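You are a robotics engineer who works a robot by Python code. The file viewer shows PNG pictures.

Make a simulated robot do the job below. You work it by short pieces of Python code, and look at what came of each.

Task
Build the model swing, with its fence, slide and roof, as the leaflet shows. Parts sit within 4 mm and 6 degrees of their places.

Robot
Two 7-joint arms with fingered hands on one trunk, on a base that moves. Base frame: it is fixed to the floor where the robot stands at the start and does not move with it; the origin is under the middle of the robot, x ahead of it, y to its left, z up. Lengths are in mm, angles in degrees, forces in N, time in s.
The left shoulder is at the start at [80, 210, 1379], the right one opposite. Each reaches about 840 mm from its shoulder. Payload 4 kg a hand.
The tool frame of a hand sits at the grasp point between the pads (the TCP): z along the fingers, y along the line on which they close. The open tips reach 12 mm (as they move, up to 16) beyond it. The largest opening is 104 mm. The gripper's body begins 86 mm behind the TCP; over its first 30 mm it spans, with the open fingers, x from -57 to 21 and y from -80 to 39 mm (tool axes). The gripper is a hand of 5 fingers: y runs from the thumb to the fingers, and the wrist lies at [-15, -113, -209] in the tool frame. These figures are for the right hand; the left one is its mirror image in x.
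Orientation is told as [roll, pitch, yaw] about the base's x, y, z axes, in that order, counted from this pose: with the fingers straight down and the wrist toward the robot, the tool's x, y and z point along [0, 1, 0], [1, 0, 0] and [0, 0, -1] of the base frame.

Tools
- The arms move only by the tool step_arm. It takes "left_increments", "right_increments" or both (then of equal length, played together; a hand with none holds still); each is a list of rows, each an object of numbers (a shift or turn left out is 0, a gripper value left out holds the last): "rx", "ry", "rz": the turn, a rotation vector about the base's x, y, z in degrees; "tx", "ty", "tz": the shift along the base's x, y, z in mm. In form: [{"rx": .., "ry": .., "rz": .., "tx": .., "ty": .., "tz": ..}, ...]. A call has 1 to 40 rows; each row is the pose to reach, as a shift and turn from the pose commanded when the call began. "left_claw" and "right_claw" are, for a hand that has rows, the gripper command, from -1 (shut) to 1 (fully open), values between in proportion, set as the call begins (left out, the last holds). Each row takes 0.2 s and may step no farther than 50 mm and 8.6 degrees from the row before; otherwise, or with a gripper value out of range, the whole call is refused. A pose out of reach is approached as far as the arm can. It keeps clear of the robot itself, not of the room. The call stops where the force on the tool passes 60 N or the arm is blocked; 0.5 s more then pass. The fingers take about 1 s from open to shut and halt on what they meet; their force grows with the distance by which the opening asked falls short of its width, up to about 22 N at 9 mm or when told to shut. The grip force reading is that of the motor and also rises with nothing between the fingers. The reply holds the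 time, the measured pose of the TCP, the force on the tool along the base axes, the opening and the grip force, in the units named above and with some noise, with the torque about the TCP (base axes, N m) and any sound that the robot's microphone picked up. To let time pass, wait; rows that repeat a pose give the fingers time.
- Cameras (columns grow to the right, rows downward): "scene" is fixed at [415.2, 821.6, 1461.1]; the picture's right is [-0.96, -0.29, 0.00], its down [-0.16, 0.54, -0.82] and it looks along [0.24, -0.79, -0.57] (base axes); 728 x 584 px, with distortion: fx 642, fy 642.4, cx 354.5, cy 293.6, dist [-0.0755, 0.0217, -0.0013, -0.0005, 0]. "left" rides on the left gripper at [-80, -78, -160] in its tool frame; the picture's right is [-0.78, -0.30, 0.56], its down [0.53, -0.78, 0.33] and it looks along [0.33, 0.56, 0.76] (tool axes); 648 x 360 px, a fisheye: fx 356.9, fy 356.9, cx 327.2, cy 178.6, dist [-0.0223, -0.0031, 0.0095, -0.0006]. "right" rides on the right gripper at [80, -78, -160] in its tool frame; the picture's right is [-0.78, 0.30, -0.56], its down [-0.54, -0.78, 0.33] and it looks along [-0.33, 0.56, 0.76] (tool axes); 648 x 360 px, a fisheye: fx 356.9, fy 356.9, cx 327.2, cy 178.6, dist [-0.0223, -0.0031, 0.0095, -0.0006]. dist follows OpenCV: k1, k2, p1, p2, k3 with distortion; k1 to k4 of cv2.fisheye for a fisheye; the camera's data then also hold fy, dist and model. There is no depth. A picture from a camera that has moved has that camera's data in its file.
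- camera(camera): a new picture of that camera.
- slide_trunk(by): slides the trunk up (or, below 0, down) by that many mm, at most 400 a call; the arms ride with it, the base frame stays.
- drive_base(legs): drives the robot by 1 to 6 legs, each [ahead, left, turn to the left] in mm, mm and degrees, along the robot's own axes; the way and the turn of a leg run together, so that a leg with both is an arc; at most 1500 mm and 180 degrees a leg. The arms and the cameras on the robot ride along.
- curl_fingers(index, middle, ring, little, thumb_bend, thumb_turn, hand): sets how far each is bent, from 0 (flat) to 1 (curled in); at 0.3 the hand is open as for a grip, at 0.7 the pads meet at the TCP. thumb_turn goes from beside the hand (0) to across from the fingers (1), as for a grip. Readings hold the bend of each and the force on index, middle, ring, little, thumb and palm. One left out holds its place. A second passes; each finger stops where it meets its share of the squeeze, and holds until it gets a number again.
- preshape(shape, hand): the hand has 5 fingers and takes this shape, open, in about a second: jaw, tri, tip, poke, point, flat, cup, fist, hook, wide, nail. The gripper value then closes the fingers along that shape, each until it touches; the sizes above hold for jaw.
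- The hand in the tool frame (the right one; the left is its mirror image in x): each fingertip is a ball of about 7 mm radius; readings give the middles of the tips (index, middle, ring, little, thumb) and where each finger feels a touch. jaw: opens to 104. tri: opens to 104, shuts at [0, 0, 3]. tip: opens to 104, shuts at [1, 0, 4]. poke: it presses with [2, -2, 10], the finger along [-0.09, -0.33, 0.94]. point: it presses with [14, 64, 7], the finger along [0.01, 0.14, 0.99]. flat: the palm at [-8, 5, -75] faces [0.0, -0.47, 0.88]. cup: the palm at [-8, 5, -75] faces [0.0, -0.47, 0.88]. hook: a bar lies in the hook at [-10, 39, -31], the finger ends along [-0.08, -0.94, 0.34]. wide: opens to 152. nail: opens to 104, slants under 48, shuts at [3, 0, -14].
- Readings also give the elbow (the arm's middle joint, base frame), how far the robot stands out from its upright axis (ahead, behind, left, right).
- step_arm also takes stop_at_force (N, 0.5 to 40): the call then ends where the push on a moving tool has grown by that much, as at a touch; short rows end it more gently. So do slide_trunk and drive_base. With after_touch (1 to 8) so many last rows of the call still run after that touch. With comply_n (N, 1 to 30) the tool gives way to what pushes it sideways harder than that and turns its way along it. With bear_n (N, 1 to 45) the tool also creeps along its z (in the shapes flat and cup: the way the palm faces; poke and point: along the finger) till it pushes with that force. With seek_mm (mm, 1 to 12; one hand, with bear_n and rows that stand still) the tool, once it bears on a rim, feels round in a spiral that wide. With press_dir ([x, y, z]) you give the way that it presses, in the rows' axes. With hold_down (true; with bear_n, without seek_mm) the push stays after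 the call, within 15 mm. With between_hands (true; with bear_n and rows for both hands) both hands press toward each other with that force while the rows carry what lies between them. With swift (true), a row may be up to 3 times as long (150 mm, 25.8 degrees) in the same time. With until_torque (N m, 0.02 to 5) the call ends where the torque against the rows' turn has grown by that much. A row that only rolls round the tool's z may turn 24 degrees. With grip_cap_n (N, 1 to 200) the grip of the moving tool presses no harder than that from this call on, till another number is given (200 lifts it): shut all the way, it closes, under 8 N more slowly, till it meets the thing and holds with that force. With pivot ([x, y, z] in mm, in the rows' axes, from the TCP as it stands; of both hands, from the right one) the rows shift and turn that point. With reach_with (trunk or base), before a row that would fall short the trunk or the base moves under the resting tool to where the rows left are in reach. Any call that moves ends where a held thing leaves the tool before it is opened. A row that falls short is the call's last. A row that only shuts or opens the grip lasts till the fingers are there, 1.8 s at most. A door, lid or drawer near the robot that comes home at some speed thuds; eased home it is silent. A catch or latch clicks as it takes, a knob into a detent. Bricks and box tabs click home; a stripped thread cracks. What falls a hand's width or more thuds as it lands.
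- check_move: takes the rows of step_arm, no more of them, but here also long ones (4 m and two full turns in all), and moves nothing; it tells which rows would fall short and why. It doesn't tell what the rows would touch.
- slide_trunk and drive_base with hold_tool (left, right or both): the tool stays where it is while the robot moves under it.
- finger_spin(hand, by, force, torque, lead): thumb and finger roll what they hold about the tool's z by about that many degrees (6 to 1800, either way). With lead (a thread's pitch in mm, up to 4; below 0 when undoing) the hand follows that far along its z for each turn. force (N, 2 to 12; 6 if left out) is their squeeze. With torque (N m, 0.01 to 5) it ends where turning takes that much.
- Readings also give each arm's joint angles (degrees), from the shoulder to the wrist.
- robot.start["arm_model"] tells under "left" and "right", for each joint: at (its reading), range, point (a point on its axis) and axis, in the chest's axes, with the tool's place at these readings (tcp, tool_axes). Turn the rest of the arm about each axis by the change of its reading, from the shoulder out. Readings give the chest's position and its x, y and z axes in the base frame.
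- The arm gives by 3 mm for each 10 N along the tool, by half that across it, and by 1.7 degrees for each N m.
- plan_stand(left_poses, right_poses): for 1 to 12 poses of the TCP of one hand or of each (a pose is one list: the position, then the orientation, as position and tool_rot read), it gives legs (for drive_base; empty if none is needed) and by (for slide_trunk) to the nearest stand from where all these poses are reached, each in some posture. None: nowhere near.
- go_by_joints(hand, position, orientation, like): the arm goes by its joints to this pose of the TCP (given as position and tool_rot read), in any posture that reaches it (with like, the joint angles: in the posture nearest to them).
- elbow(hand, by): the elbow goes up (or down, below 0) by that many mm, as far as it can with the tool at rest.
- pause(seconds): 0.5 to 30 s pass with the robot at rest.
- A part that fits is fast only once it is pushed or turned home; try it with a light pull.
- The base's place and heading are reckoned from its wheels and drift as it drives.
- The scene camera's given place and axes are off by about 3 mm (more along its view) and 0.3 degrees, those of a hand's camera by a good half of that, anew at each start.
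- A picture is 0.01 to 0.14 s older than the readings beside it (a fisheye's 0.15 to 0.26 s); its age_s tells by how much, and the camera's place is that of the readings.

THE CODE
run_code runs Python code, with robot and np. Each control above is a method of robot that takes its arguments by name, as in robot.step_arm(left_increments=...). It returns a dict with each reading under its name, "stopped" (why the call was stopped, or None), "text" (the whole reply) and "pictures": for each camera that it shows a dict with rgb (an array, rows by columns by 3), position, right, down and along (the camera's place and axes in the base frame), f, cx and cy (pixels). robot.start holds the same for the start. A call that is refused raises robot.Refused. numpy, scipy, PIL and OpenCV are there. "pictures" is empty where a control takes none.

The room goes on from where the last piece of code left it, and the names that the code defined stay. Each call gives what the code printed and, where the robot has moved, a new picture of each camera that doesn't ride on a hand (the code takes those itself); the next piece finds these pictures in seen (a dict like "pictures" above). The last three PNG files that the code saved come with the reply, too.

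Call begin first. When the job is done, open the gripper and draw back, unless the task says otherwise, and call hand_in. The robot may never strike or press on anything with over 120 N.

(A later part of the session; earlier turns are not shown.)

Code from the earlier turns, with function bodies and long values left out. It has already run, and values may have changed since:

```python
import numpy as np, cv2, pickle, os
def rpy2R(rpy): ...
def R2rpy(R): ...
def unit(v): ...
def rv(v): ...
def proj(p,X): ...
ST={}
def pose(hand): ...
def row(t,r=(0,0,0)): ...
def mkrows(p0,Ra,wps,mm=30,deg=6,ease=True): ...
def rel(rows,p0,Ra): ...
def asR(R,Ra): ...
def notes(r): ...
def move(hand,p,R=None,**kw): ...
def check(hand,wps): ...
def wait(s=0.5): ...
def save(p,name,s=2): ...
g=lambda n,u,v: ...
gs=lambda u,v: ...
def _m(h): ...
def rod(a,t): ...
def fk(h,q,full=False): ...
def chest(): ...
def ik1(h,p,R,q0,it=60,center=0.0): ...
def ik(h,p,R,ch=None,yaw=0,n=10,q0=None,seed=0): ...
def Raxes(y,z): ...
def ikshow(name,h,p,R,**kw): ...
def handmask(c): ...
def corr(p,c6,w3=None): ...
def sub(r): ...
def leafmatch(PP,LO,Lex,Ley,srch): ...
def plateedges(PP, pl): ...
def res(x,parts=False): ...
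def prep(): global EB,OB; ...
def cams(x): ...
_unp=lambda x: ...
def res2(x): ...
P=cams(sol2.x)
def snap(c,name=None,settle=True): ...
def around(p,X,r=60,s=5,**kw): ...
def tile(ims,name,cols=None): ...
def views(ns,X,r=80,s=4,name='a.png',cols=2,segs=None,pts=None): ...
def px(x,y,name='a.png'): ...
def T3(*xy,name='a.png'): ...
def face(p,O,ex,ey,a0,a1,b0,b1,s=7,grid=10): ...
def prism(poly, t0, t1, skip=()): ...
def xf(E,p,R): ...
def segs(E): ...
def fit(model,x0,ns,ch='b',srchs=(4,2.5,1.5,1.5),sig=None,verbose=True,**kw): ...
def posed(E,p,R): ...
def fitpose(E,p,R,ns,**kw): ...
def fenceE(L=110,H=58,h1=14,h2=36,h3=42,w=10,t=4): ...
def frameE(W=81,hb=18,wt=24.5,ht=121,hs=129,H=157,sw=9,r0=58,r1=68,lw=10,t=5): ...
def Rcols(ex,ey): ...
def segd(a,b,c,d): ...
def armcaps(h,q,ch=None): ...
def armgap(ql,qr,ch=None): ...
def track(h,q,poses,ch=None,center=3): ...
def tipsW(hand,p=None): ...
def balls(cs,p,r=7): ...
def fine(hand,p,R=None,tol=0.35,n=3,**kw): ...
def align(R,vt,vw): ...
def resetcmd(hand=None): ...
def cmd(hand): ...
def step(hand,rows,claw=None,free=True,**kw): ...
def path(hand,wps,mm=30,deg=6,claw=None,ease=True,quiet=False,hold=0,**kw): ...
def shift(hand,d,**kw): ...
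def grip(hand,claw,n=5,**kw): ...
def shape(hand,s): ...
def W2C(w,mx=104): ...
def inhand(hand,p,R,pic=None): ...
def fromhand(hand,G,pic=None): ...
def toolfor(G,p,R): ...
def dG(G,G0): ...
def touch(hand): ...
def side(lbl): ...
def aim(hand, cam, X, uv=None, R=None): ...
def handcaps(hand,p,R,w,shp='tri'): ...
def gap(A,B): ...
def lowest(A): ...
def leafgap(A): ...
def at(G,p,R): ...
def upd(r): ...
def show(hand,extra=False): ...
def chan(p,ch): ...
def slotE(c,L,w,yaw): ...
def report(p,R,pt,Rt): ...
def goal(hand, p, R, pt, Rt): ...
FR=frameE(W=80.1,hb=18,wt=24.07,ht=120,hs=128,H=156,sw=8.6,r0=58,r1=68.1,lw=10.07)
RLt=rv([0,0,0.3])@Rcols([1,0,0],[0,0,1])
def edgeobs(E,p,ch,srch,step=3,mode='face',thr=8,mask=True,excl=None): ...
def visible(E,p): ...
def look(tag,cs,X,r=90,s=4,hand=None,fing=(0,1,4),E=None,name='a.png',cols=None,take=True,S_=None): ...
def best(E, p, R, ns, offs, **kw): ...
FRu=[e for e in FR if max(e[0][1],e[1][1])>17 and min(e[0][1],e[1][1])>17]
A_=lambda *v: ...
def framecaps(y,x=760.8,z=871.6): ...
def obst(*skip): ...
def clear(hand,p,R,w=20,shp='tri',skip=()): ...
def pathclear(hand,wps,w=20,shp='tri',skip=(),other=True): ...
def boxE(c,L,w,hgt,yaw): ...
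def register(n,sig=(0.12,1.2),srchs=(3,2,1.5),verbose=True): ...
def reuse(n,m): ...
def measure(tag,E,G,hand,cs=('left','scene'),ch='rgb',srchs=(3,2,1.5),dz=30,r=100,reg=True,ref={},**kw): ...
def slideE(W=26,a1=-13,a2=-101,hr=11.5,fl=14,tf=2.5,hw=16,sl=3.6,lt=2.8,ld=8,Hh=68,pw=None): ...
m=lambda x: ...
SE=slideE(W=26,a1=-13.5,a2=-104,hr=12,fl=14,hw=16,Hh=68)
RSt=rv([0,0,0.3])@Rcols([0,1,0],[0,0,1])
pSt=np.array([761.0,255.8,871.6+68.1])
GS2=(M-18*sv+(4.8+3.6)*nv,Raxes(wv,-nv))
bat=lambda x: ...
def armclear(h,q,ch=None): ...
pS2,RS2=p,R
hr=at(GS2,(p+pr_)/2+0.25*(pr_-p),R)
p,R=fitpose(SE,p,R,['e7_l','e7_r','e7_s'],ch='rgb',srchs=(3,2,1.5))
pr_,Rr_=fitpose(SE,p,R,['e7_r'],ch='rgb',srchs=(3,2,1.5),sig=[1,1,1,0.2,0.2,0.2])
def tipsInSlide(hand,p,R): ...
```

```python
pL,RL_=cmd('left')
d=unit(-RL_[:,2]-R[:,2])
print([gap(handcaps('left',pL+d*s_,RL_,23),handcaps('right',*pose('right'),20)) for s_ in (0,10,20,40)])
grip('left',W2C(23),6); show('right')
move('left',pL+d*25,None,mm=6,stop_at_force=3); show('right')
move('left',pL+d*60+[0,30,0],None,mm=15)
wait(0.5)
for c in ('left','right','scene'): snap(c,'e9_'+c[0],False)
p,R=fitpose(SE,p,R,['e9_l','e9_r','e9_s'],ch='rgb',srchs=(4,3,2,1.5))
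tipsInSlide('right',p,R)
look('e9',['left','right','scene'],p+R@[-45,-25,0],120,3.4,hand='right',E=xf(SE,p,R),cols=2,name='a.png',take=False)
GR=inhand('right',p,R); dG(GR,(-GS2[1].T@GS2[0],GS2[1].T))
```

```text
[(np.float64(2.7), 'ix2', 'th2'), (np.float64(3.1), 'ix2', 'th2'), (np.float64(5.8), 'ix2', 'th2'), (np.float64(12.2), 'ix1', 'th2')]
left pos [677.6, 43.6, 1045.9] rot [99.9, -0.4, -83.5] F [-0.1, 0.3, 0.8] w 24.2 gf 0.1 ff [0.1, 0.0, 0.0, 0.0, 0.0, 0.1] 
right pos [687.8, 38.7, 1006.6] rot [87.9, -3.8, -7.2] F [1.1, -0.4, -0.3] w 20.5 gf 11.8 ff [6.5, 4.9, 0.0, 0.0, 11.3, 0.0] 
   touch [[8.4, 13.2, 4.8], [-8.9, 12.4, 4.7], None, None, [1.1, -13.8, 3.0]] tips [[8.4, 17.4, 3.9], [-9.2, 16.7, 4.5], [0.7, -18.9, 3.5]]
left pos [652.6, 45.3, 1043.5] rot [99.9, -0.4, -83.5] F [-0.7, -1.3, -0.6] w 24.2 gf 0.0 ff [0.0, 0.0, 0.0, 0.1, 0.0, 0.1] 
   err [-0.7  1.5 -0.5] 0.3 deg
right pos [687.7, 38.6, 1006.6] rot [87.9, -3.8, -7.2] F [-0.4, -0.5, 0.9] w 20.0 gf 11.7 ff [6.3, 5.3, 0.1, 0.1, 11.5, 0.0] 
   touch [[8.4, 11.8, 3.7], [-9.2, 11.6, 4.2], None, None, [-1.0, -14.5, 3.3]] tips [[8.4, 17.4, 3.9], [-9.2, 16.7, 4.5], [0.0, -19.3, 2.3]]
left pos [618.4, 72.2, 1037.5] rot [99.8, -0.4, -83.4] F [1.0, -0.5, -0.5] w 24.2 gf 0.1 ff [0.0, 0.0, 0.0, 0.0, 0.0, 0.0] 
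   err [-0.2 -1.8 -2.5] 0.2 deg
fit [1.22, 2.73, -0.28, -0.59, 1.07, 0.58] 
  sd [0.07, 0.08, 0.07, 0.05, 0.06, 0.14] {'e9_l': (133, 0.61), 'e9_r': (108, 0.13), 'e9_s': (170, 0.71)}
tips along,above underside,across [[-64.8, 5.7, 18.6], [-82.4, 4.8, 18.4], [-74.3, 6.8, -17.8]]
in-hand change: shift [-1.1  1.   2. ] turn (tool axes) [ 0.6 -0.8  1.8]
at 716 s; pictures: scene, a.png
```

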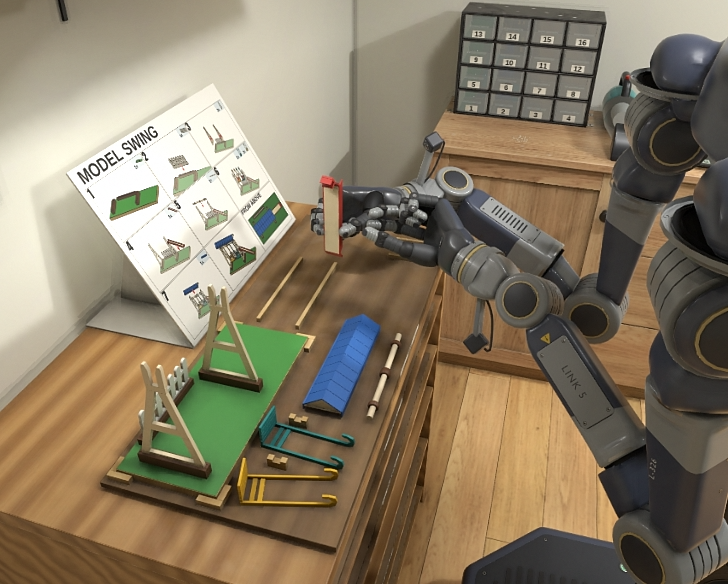

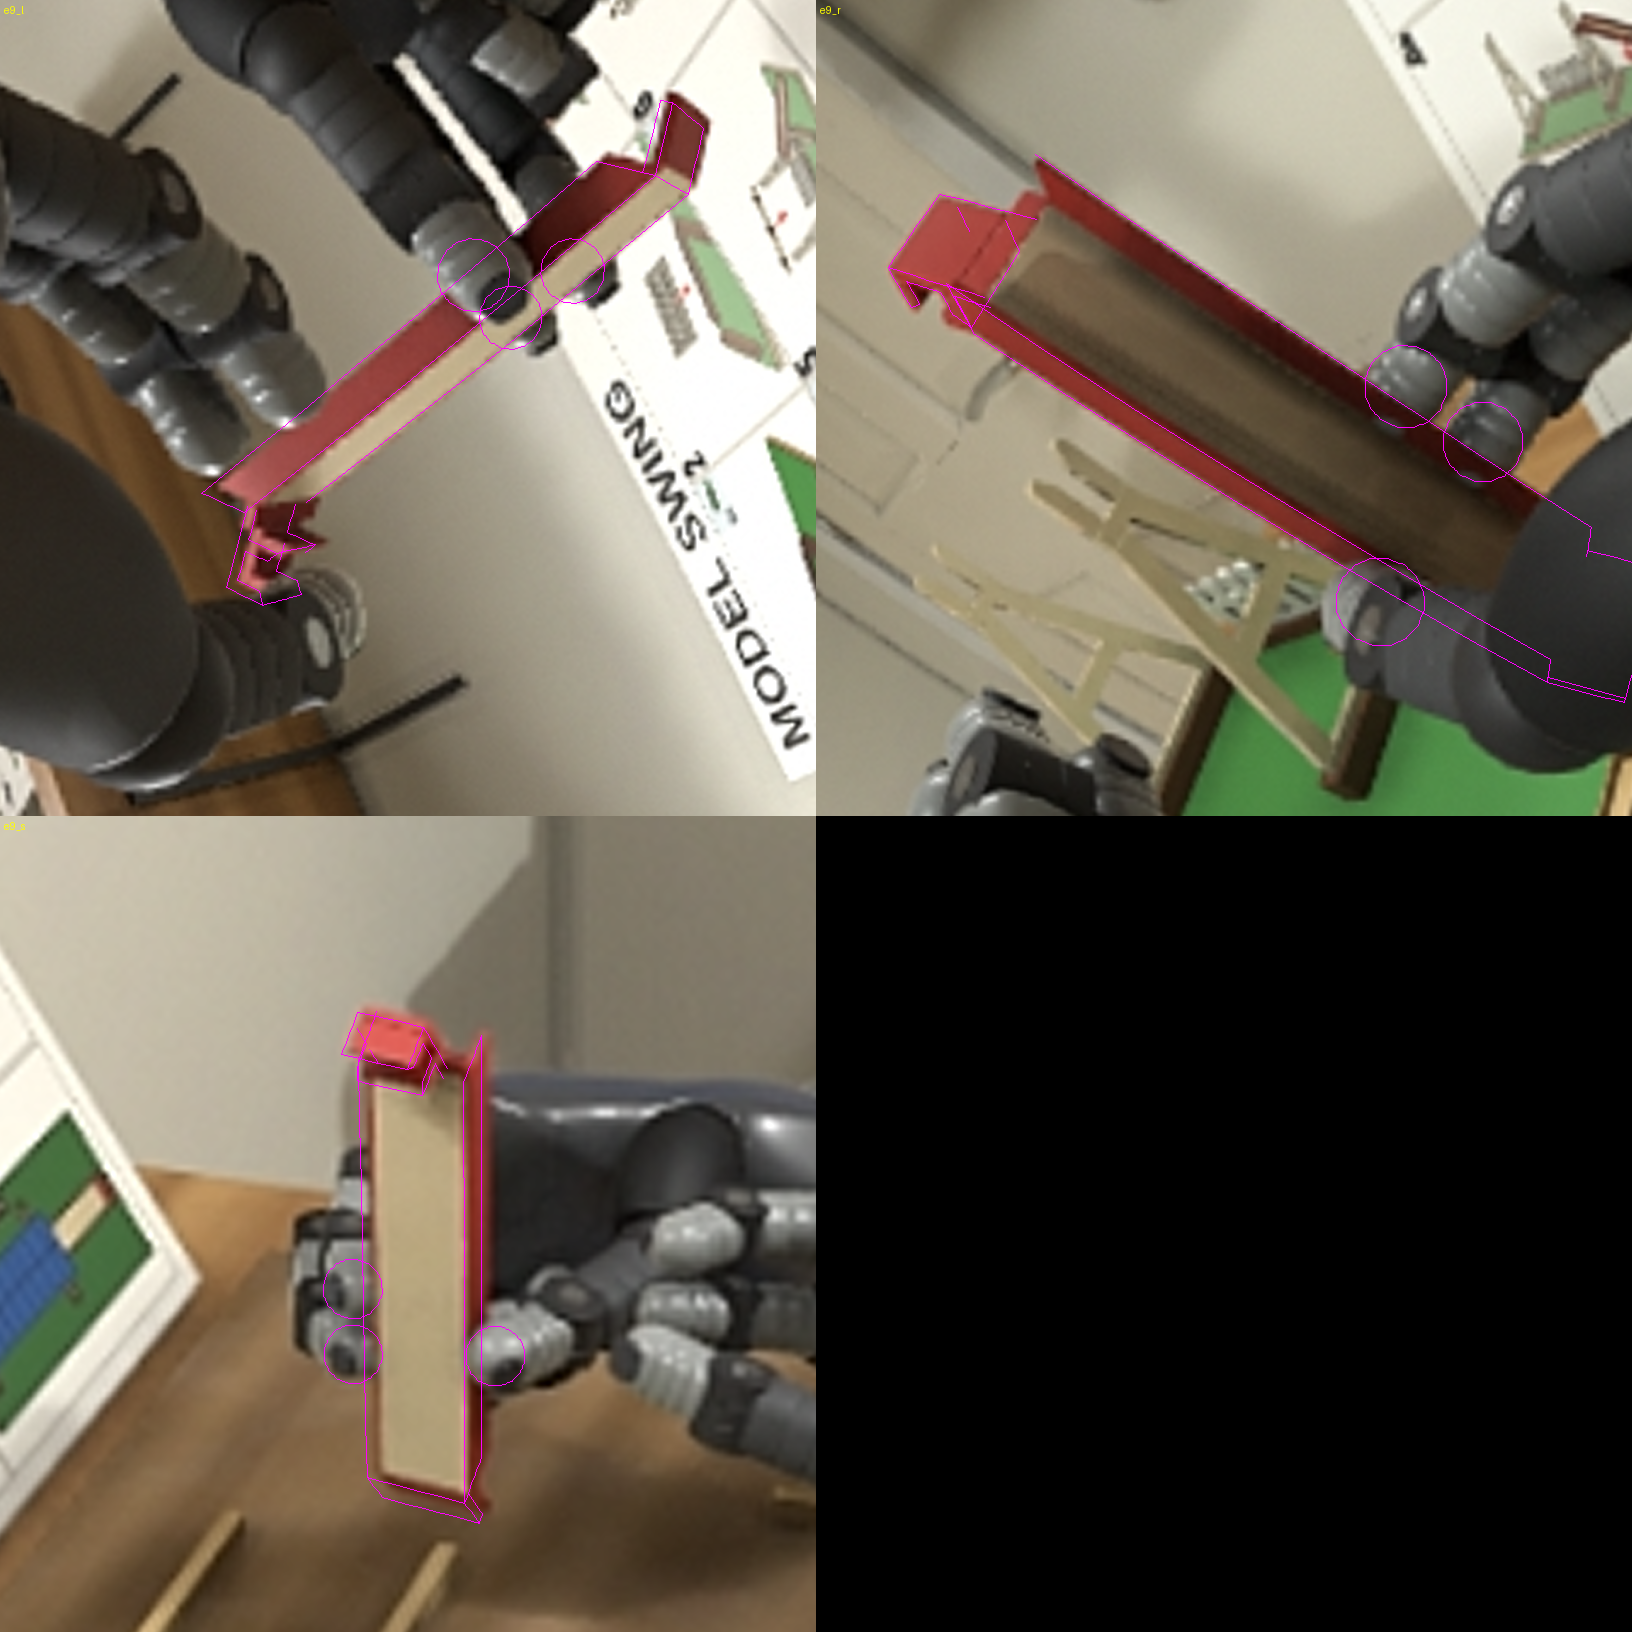

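```python
Rv=rpy2R([-4,-47,-2])
for cam in [(500,262,990),(500,262,1010),(520,262,1000),(490,270,1010)]:
    v=aim('left',np.array(cam,float),[761,245,935],(480,170),Rv)
    wl=[(cmd('left')[0]+[-30,80,20],cmd('left')[1]),v]
    ql,mg,er=track('left',ST['left_joint angles'],wl)
    print(cam,v[0].round(),R2rpy(v[1]).round() if hasattr(R2rpy(v[1]),'round') else R2rpy(v[1]),ql.round(),round(mg),round(er,1),clear('left',*v,24),armclear('left',ql))
    ikshow('','left',*v)
```

```text
(500, 262, 990) [677. 337. 957.] [ -3. -54.   2.] [ 25. -13. -14. 120.  37. -21. -36.] 12 0.0 ((np.float64(38.9), 'th0', 'seats'), (np.float64(931.2), 'th0')) ((np.float64(130.0), 'arm2', 'roof'), (np.float64(92.8), 'arm2'))
 left 
     margin 27 [  73.  -23.  -50.  120. -129.   33.  117.] elbow [196. 212. 892.]
     margin 27 [ 12. -13.  -3. 120.  33. -20. -30.] elbow [166. 312. 876.]
     margin 27 [-14. -13.  19. 120.  20. -17. -13.] elbow [162. 343. 877.]
(500, 262, 1010) [674. 337. 965.] [ -3. -50.   1.] [ 36. -11. -24. 124.  27. -30. -27.] 12 0.0 ((np.float64(48.4), 'th0', 'seats'), (np.float64(939.9), 'th0')) ((np.float64(142.4), 'arm2', 'roof'), (np.float64(112.0), 'arm2'))
 left 
     margin 23 [  2. -10.   6. 124.  20. -28. -15.] elbow [177. 324. 872.]
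     margin 23 [  83.  -25.  -59.  124. -141.   41.  125.] elbow [215. 197. 896.]
(520, 262, 1000) [695. 336. 958.] [ -3. -51.   1.] [ 33.  -7. -24. 119.  26. -27. -25.] 12 0.0 ((np.float64(37.3), 'th0', 'seats'), (np.float64(932.3), 'th0')) ((np.float64(122.8), 'arm2', 'seats'), (np.float64(100.0), 'arm2'))
 left 
     margin 28 [  3.  -7.   5. 119.  21. -25. -17.] elbow [194. 325. 869.]
     margin 20 [  87.  -21.  -65.  119. -140.   37.  126.] elbow [224. 213. 888.]
(490, 270, 1010) [667. 341. 966.] [ -3. -51.   0.] [ 27. -12. -13. 124.  34. -31. -31.] 12 0.0 ((np.float64(52.0), 'th0', 'seats'), (np.float64(940.8), 'th0')) ((np.float64(149.3), 'arm2', 'roof'), (np.float64(112.1), 'arm2'))
 left 
     margin 23 [  77.  -22.  -52.  124. -137.   41.  126.] elbow [205. 213. 890.]
     margin 23 [-10. -12.  19. 124.  26. -27. -18.] elbow [167. 336. 875.]
at 716 s; pictures: none, as the robot has not moved
```

```python
v=aim('left',np.array((520,262,1000.)),[761,245,935],(480,170),Rv)
wl=[(cmd('left')[0]+[-10,110,20],cmd('left')[1]),(v[0]+[-30,-30,50],v[1]),v]
check('left',wl); pathclear('left',wl,24)
t0=toolfor(GR,pSt+[0,-35,16],RSt)
wr=[(t0[0]+[-10,-10,40],t0[1]),t0]
check('right',wr); pathclear('right',wr,20,other=False)
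# lowest point of the slide and leaflet gap on the way
for pp,RR in mkrows(*cmd('right'),wr,30,10,False):
    ps,Rs=pp+RR@GR[0],RR@GR[1]; X=np.array([e[0] for e in xf(SE,ps,Rs)])
    print(ps.round(),X[:,2].min().round(),leafgap(handcaps('right',pp,RR,20))[0],end=' | ')
```

```text
every row is in reach
left fingertips at the last pose, as now bent (base frame): [[710.0, 329.0, 971.0], [711.0, 346.0, 971.0], [648.0, 364.0, 988.0], [643.0, 376.0, 991.0], [685.0, 337.0, 942.0]]
least gap (np.float64(37.3), 'th0', 'seats', [695.0, 336.0, 958.0]) lowest (np.float64(913.7), 'cam')
every row is in reach
right fingertips at the last pose, as now bent (base frame): [[779.0, 152.0, 922.0], [780.0, 138.0, 912.0], [759.0, 82.0, 957.0], [758.0, 70.0, 953.0], [744.0, 144.0, 917.0]]
least gap (np.float64(91.6), 'ix0', 'leg255', [763.0, 143.0, 919.0]) lowest (np.float64(903.6), 'md0')
[ 698.   88. 1078.] 949.0 166.8 | [ 709.  115. 1065.] 943.0 155.3 | [ 720.  141. 1049.] 937.0 143.6 | [ 731.  166. 1033.] 933.0 131.7 | [ 741.  189. 1015.] 930.0 119.6 | [751. 211. 996.] 928.0 107.3 | [756. 216. 976.] 908.0 93.0 | [761. 221. 956.] 888.0 78.7 |
at 716 s; pictures: scene
```

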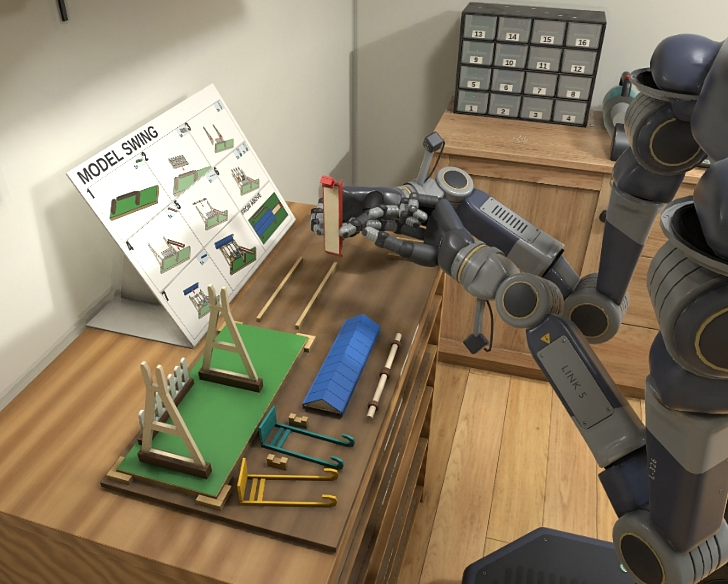

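```python
path('left',wl,mm=30,deg=7); show('left',True)
path('right',wr,mm=20,deg=5); show('right',True)
p,R=measure('e10',SE,GR,'right',cs=('left','right','scene'),srchs=(4,3,2,1.5),dz=-10,r=110)
report(p,R,pSt,RSt)
print(RLt, len(FR), len(FRu))
```

```text
left pos [695.4, 336.6, 956.5] rot [-2.7, -51.3, 1.0] F [0.1, -0.3, -0.4] w 24.2 gf 0.1 ff [0.1, 0.0, 0.0, 0.1, 0.1, 0.0] 
   err [ 0.   0.2 -1.3] 0.4 deg
left pos [695.4, 336.6, 956.5] rot [-2.7, -51.3, 1.0] F [0.1, -0.3, -0.4] w 24.2 gf 0.1 ff [0.1, 0.0, 0.0, 0.1, 0.1, 0.0] 
   q [46.1, -9.5, -35.1, 119.5, 28.2, -27.5, -29.6] elbow [193.9, 286.8, 868.3] chest [173.1, 117.6, 1164.6]
right pos [761.9, 142.3, 917.6] rot [37.6, -1.4, 1.5] F [0.1, -0.1, -0.9] w 20.3 gf 11.5 ff [6.1, 5.5, 0.0, 0.1, 11.6, 0.0] 
   touch [[8.2, 13.0, 3.9], [-8.7, 12.3, 4.1], None, None, [-0.5, -13.5, 3.7]] tips [[8.4, 17.4, 3.9], [-8.6, 16.6, 3.9], [0.2, -19.5, 3.5]]
   err [-0.9 -0.4 -1.2] 0.2 deg
right pos [761.9, 142.3, 917.6] rot [37.6, -1.4, 1.5] F [0.1, -0.1, -0.9] w 20.3 gf 11.5 ff [6.1, 5.5, 0.0, 0.1, 11.6, 0.0] 
   touch [[8.2, 13.0, 3.9], [-8.7, 12.3, 4.1], None, None, [-0.5, -13.5, 3.7]] tips [[8.4, 17.4, 3.9], [-8.6, 16.6, 3.9], [0.2, -19.5, 3.5]]
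   q [-12.4, 35.0, -0.4, 84.8, 22.1, -72.3, 26.6] elbow [402.7, -59.3, 905.5] chest [173.5, 118.0, 1164.6]
e10_l registered: n 168 med 0.15 model seen shifted by [ 0.5 -1.1 -0.9]
e10_r registered: n 187 med 0.17 model seen shifted by [-1.   0.8 -0.1]
e10_s registered: n 237 med 0.39 model seen shifted by [-0.1  0.2 -0.2]
fit [0.79, -1.6, 2.02, 0.43, -1.22, -0.04] 
  sd [0.1, 0.09, 0.07, 0.05, 0.26, 0.18] {'e10_l': (111, 0.28), 'e10_r': (86, 0.72), 'e10_s': (102, 0.34)}
part minus target: shift [-0.55, -36.89, 16.89] turn [0.34, -0.99, 0.01]
[[ 1.  0.  0.]
 [ 0.  0. -1.]
 [ 0.  1.  0.]] 38 32
at 729 s; pictures: scene, a.png
```

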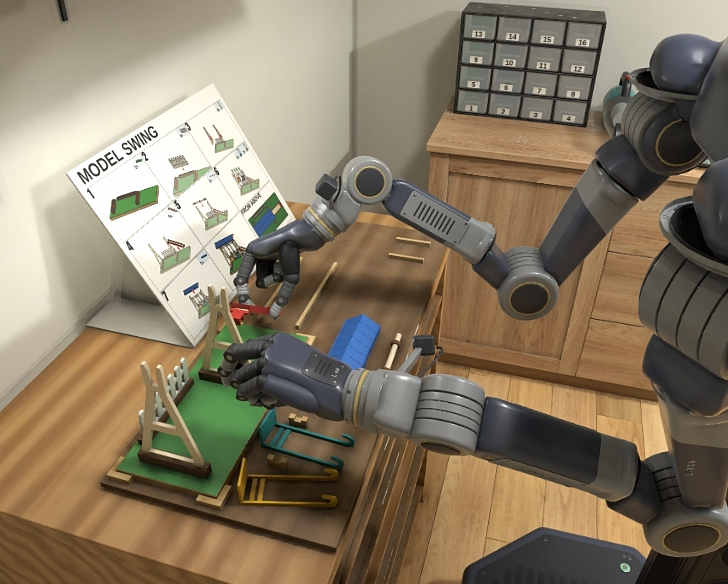

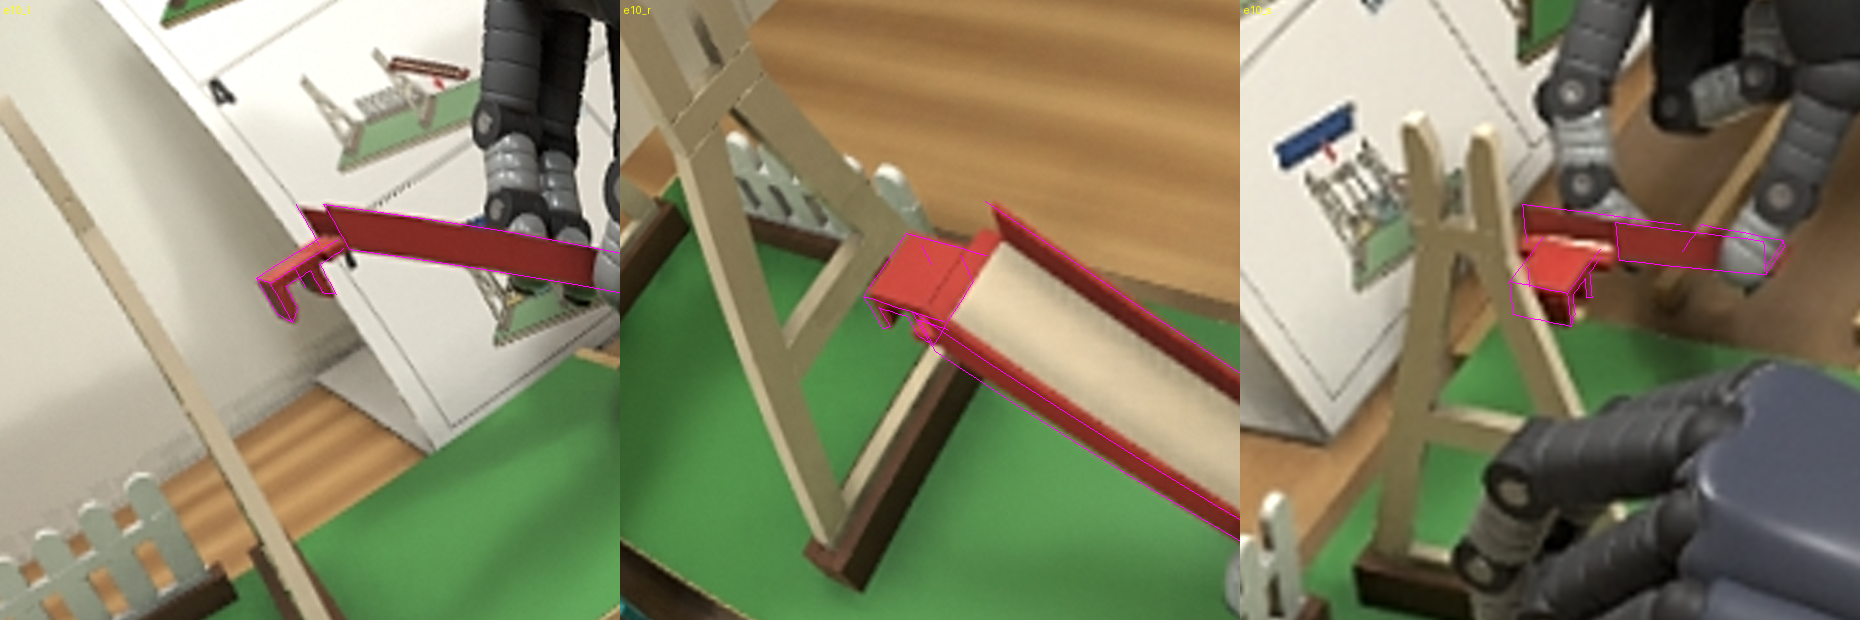

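```python
pF0=np.array([761.2,255.8,871.6])
pF,RF=fitpose(FRu,pF0,RLt,['e10_l','e10_r','e10_s'],ch='rgb',srchs=(3,2,1.5),sig=[1,1,1,3,1,1])
rung=pF+RF@[0,68,0]; print('rung top',rung,'fork',pF+RF@[0,128,0])
look('e10',['left','right','scene'],rung+[0,-10,15],75,5.4,E=xf(FRu,pF,RF)+xf(SE,p,R),cols=2,take=False)
for n in ['e10_l','e10_r','e10_s']:
    a,b=fitpose(FRu,pF,RF,[n],ch='rgb',srchs=(2,1.5),sig=[0.7,0.7,0.7,1,0.3,0.3],verbose=False); c,d=fitpose(SE,p,R,[n],ch='rgb',srchs=(3,2,1.5),sig=[0.7,0.7,0.7,.3,.3,.3],verbose=False)
    print(n,(a+b@[0,68,0]).round(1),c.round(1),(c-a-b@[0,68,0]).round(1))
```

```text
fit [-0.01, -0.31, 0.43, 0.22, 0.1, -0.27] 
  sd [0.06, 0.07, 0.05, 0.04, 0.04, 0.1] {'e10_l': (71, 0.63), 'e10_r': (246, 0.18), 'e10_s': (245, 0.2)}
rung top [761.3 255.2 940. ] fork [ 761.4  255.  1000. ]
e10_l [761.2 254.7 943.4] [760.1 219.  956.7] [ -1.1 -35.7  13.3]
e10_r [761.4 255.5 940.1] [761.7 219.1 956.2] [  0.3 -36.4  16.1]
e10_s [761.1 255.3 939.8] [760.8 219.  956.7] [ -0.3 -36.4  16.9]
at 729 s; pictures: a.png
```

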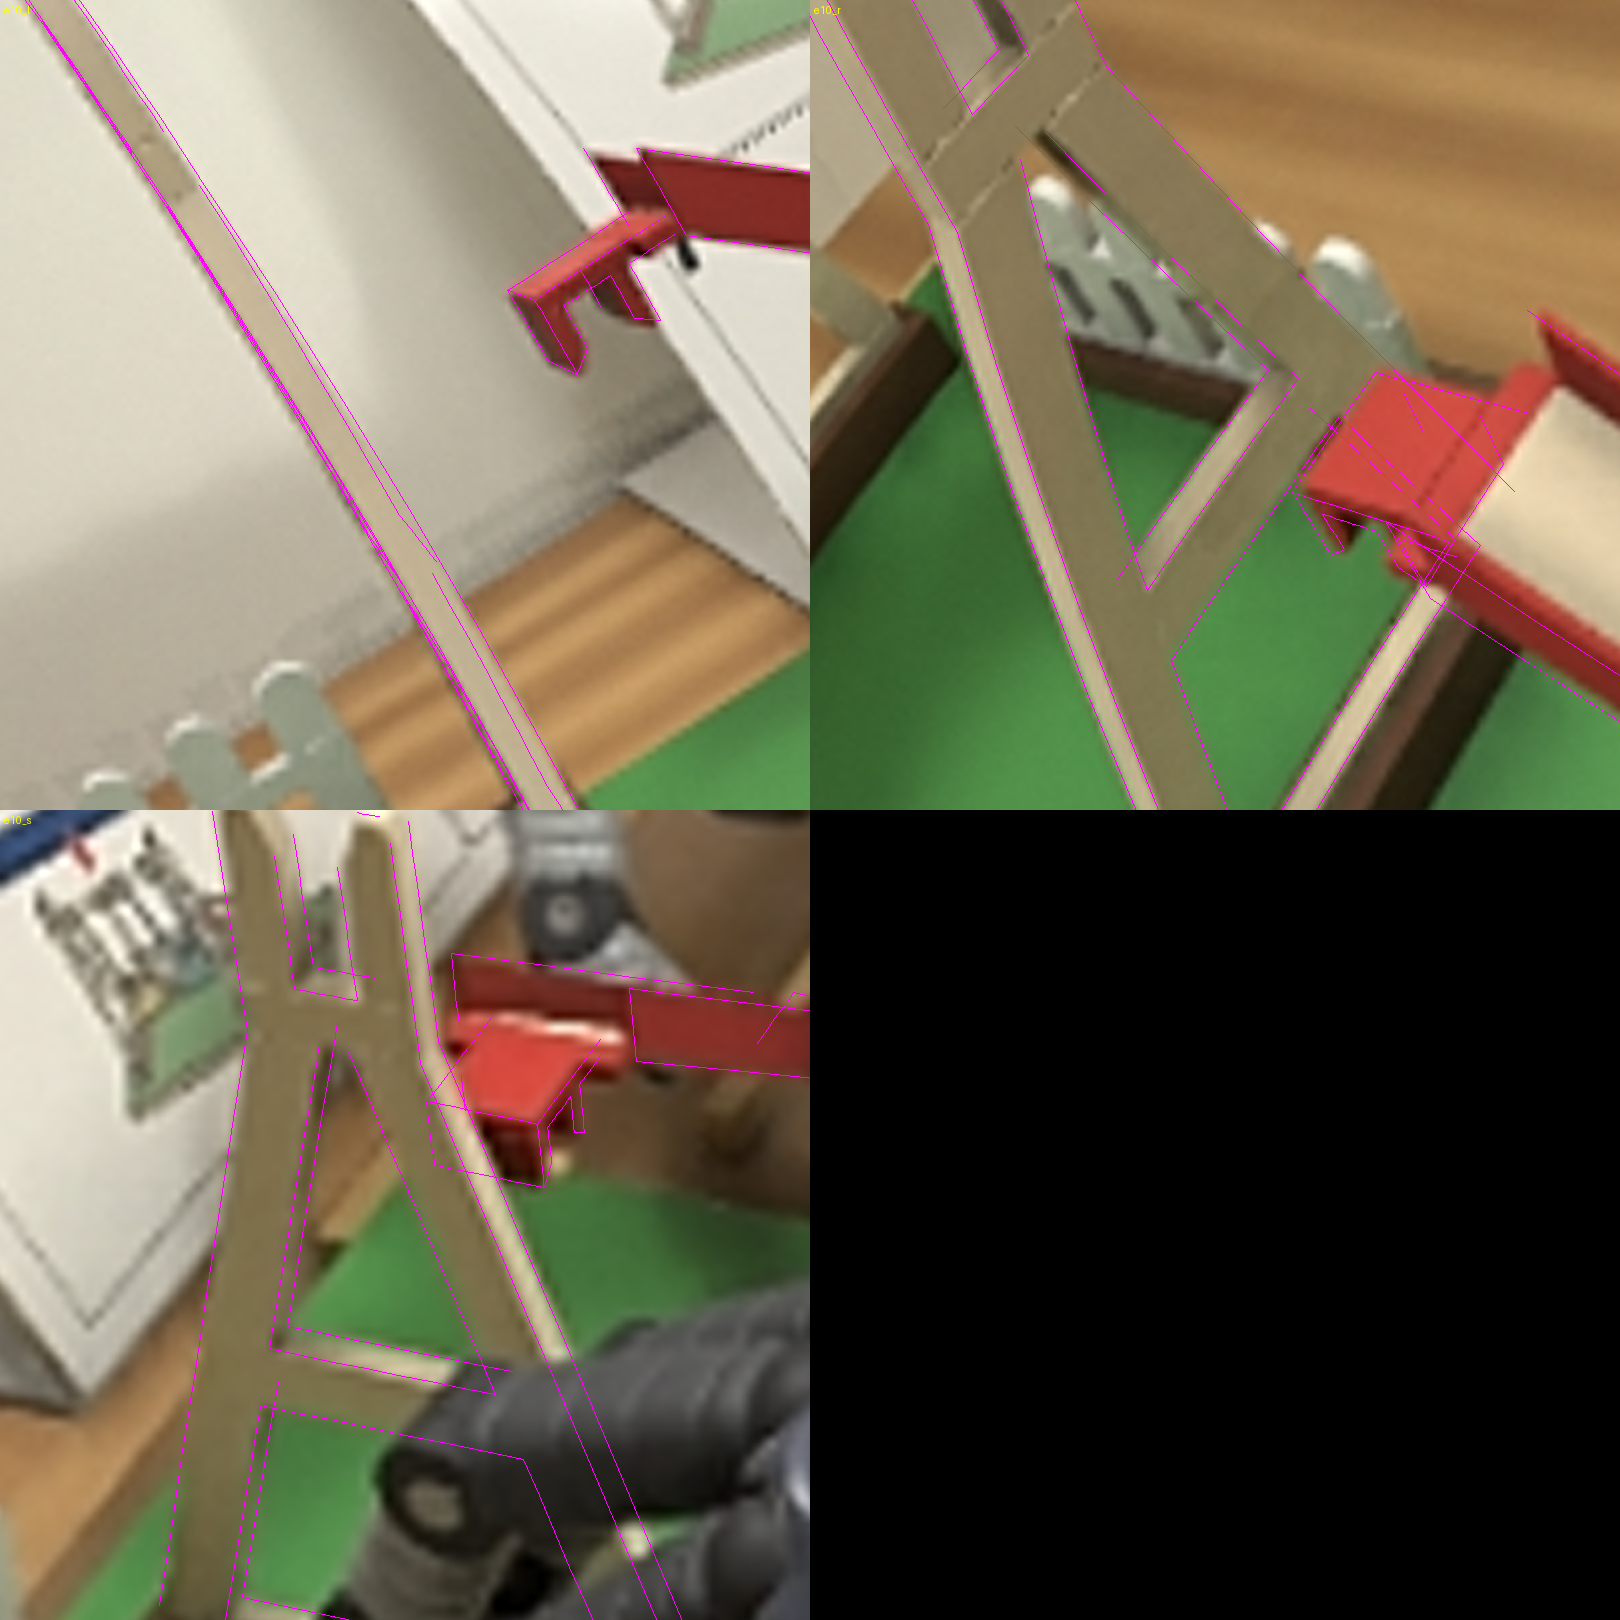

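```python
pSt=np.array([761.3,255.1,939.8]); p=np.array([761.0,219.0,956.6])
GR=inhand('right',p,R)
move('right',*toolfor(GR,pSt+[0,-13,11.5],RSt),mm=6,stop_at_force=3)
p,R=measure('e11',SE,GR,'right',cs=('left','right','scene'),srchs=(3,2,1.5),dz=0,r=70,ref={'left':'e10_l','scene':'e10_s'})
report(p,R,pSt,RSt)
def relhook(tag):
    for c_ in 'lrs':
        n=tag+'_'+c_
        if n not in P: continue
        a,b=fitpose(FRu,pF,RF,[n],ch='rgb',srchs=(2,1.5),sig=[0.5,0.5,0.2,1,0.3,0.3],verbose=False); c,d=fitpose(SE,p,R,[n],ch='rgb',srchs=(3,2,1.5),sig=[0.7,0.7,0.7,.3,.3,.3],verbose=False)
        print(n,(a+b@[0,68,0]).round(1),c.round(1),(c-a-b@[0,68,0]).round(1))
relhook('e11')
```

```text
right pos [761.1, 165.9, 913.5] rot [37.4, -0.3, 1.4] F [-0.4, 0.6, -0.1] w 19.6 gf 12.2 ff [6.3, 5.3, 0.0, 0.0, 11.5, 0.0] 
   touch [[9.0, 13.6, 3.9], [-8.4, 12.3, 3.8], None, None, [0.2, -14.7, 2.6]] tips [[8.4, 17.4, 3.9], [-8.6, 16.6, 3.9], [-0.1, -19.3, 3.0]]
   err [0.1 0.6 0.6] 0.1 deg
e11_r registered: n 179 med 0.19 model seen shifted by [ 0.9  0.8 -0.1]
fit [-1.56, -1.24, -0.26, -0.07, 1.41, 0.05] 
  sd [0.06, 0.07, 0.07, 0.04, 0.16, 0.1] {'e11_l': (104, 0.21), 'e11_r': (111, 0.19), 'e11_s': (91, 0.36)}
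part minus target: shift [-1.48, -13.69, 11.84] turn [0.05, 1.42, 0.05]
e11_l [761.2 254.6 940.1] [759.4 241.4 951.8] [ -1.8 -13.1  11.7]
e11_r [761.4 255.3 940.1] [759.6 241.  952.1] [ -1.7 -14.3  12. ]
e11_s [761.1 255.5 940. ] [759.6 241.4 951.5] [ -1.4 -14.1  11.6]
at 732 s; pictures: scene, a.png
```

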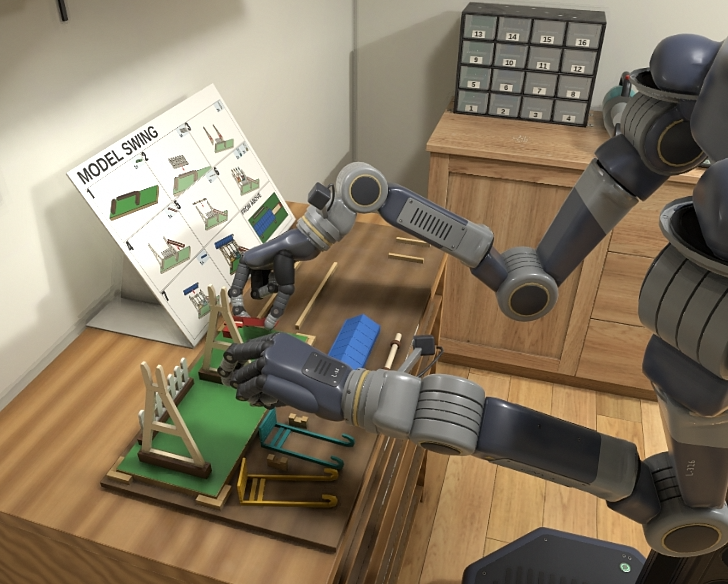

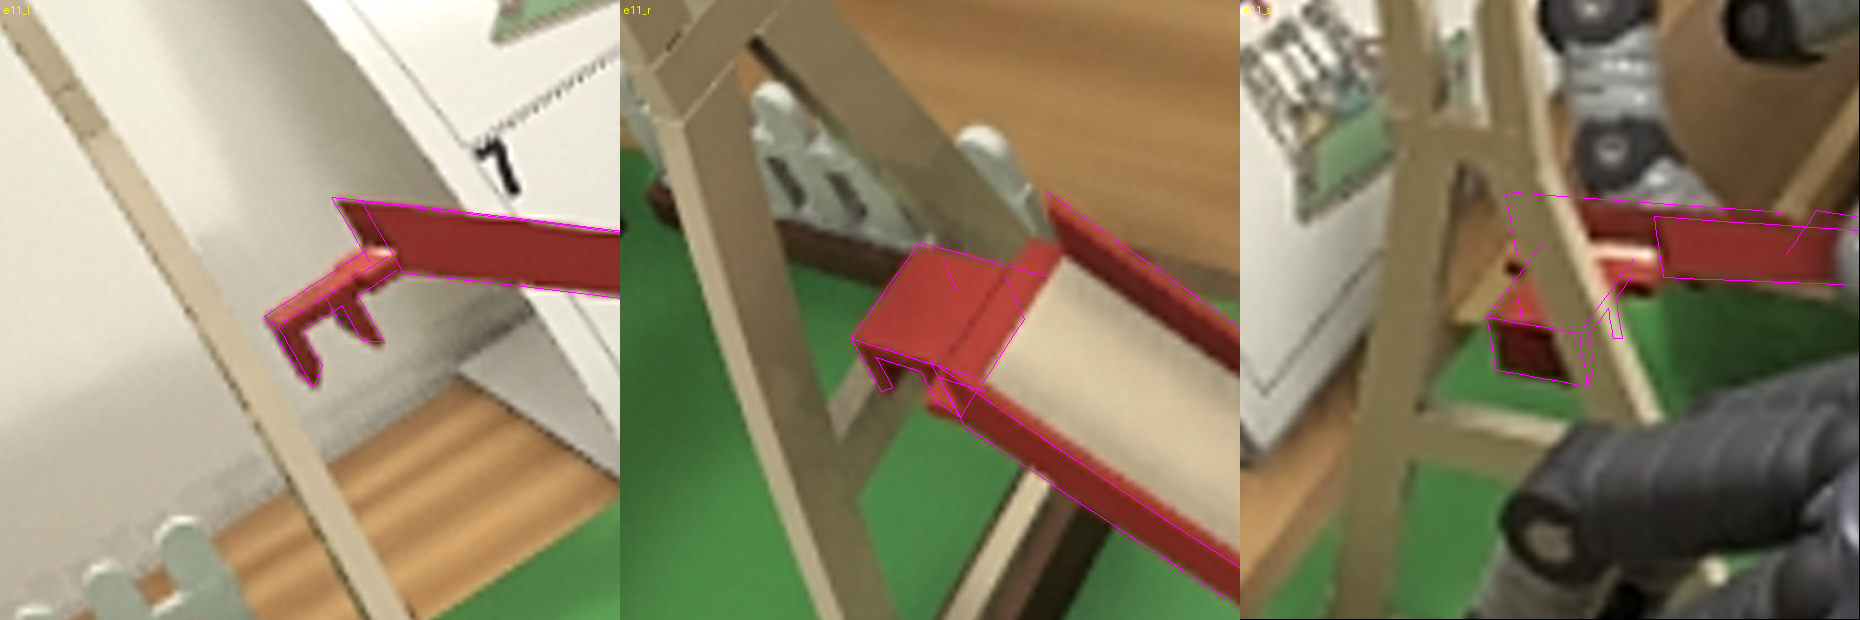

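```python
GR=inhand('right',p,rv([0,-0.5,0])@R)
path('right',[toolfor(GR,pSt+[0,-10,11.5],RSt),toolfor(GR,pSt+[0,0,11.5],RSt)],mm=3,stop_at_force=2.5)
p,R=measure('e12',SE,GR,'right',cs=('left','right','scene'),srchs=(3,2,1.5),dz=0,r=70,ref={'left':'e10_l','scene':'e10_s'})
report(p,R,pSt,RSt); relhook('e12')
```

```text
right pos [763.2, 180.0, 914.8] rot [37.0, -1.1, 1.5] F [0.8, -0.3, -0.8] w 20.3 gf 11.9 ff [6.0, 6.2, 0.1, 0.0, 11.8, 0.0] 
   touch [[7.9, 11.8, 4.5], [-8.7, 12.1, 3.8], None, None, [-0.4, -13.3, 2.9]] tips [[8.4, 17.4, 3.9], [-8.6, 16.6, 3.9], [-0.2, -19.6, 3.0]]
   err [0.1 0.4 1.7] 0.4 deg
e12_r registered: n 175 med 0.18 model seen shifted by [-0.5  0.3 -0.1]
fit [-1.9, 1.48, -3.33, -1.52, -0.17, 1.29] 
  sd [0.09, 0.08, 0.08, 0.05, 0.22, 0.16] {'e12_l': (73, 0.15), 'e12_r': (96, 0.33), 'e12_s': (88, 0.3)}
part minus target: shift [-1.59, 1.89, 9.72] turn [-1.76, -0.06, 1.23]
e12_l [761.2 254.5 940.1] [759.6 256.9 949.5] [-1.6  2.4  9.4]
e12_r [761.3 255.6 939.8] [759.6 256.8 949.5] [-1.8  1.2  9.8]
e12_s [761.2 255.3 940. ] [759.1 256.8 949.4] [-2.1  1.5  9.5]
at 734 s; pictures: scene, a.png
```

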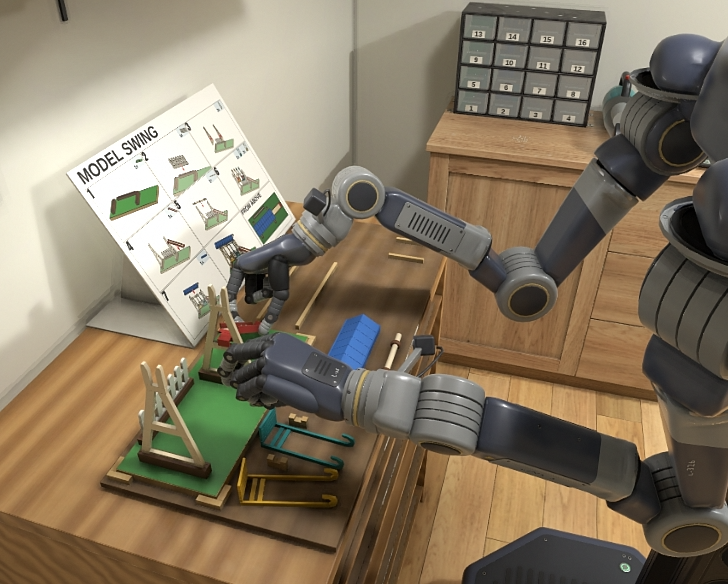

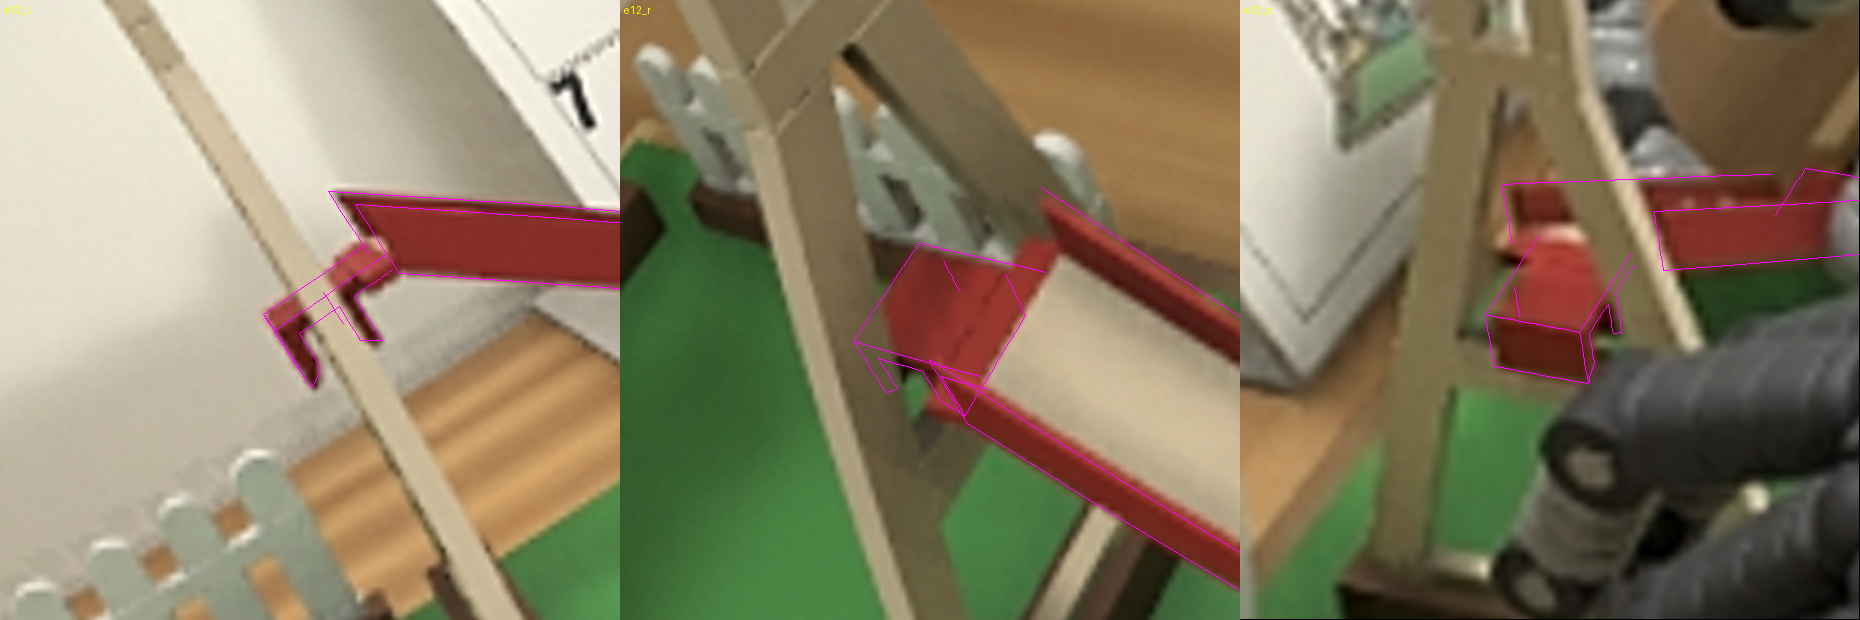

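```python
for n in ('e9_r','e10_r','e11_r','e12_r'):
    q=P[n]; a,b=fitpose(SE,*(fromhand('right',GR,q) if n in('e9_r','e10_r','e11_r') else (p,R)),[n],ch='rgb',srchs=(4,3,2,1.5),sig=[1,1,1,1,1,1],verbose=False)
    print(n,proj(q,a).round(1),proj(q,a+b@[-50,-15,13]).round(1))
GR=inhand('right',p,R)
move('right',*toolfor(GR,pSt+[0,0,9.8],RSt),mm=1.5,deg=0.8,stop_at_force=2.5)
p,R=measure('e13',SE,GR,'right',cs=('left','right','scene'),srchs=(3,2,1.5),dz=0,r=70,ref={'left':'e10_l','scene':'e10_s'})
report(p,R,pSt,RSt); relhook('e13')
```

```text
e9_r [176.8 168.3] [274.7 187. ]
e10_r [178.  164.5] [269.3 185.1]
e11_r [178.5 164.9] [275.  186.2]
e12_r [174.4 172. ] [273.3 187.6]
right pos [763.5, 178.3, 912.2] rot [38.8, -0.9, 0.1] F [-0.2, 0.6, 0.3] w 20.3 gf 11.6 ff [6.1, 5.9, 0.1, 0.0, 11.9, 0.0] 
   touch [[7.2, 12.4, 4.1], [-8.4, 12.0, 4.5], None, None, [0.2, -14.2, 3.0]] tips [[8.4, 17.4, 3.9], [-8.6, 16.6, 3.9], [-0.3, -19.1, 3.2]]
   err [ 0.3 -0.7 -0.5] 0.2 deg
e13_r registered: n 169 med 0.17 model seen shifted by [-0.6  1.  -1.5]
fit [-0.03, 0.35, 0.88, -0.09, -0.45, -0.53] 
  sd [0.07, 0.07, 0.09, 0.06, 0.15, 0.11] {'e13_l': (75, 0.26), 'e13_r': (109, 0.17), 'e13_s': (97, 0.26)}
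part minus target: shift [0.48, -0.26, 10.28] turn [-0.16, -0.29, -0.47]
e13_l [761.1 254.5 940.1] [761.4 254.9 950.4] [ 0.2  0.4 10.3]
e13_r [761.4 255.5 940.1] [761.9 254.8 950. ] [ 0.5 -0.7 10. ]
e13_s [761.2 255.4 940. ] [761.4 254.8 949.9] [ 0.2 -0.6  9.9]
at 736 s; pictures: scene, a.png
```

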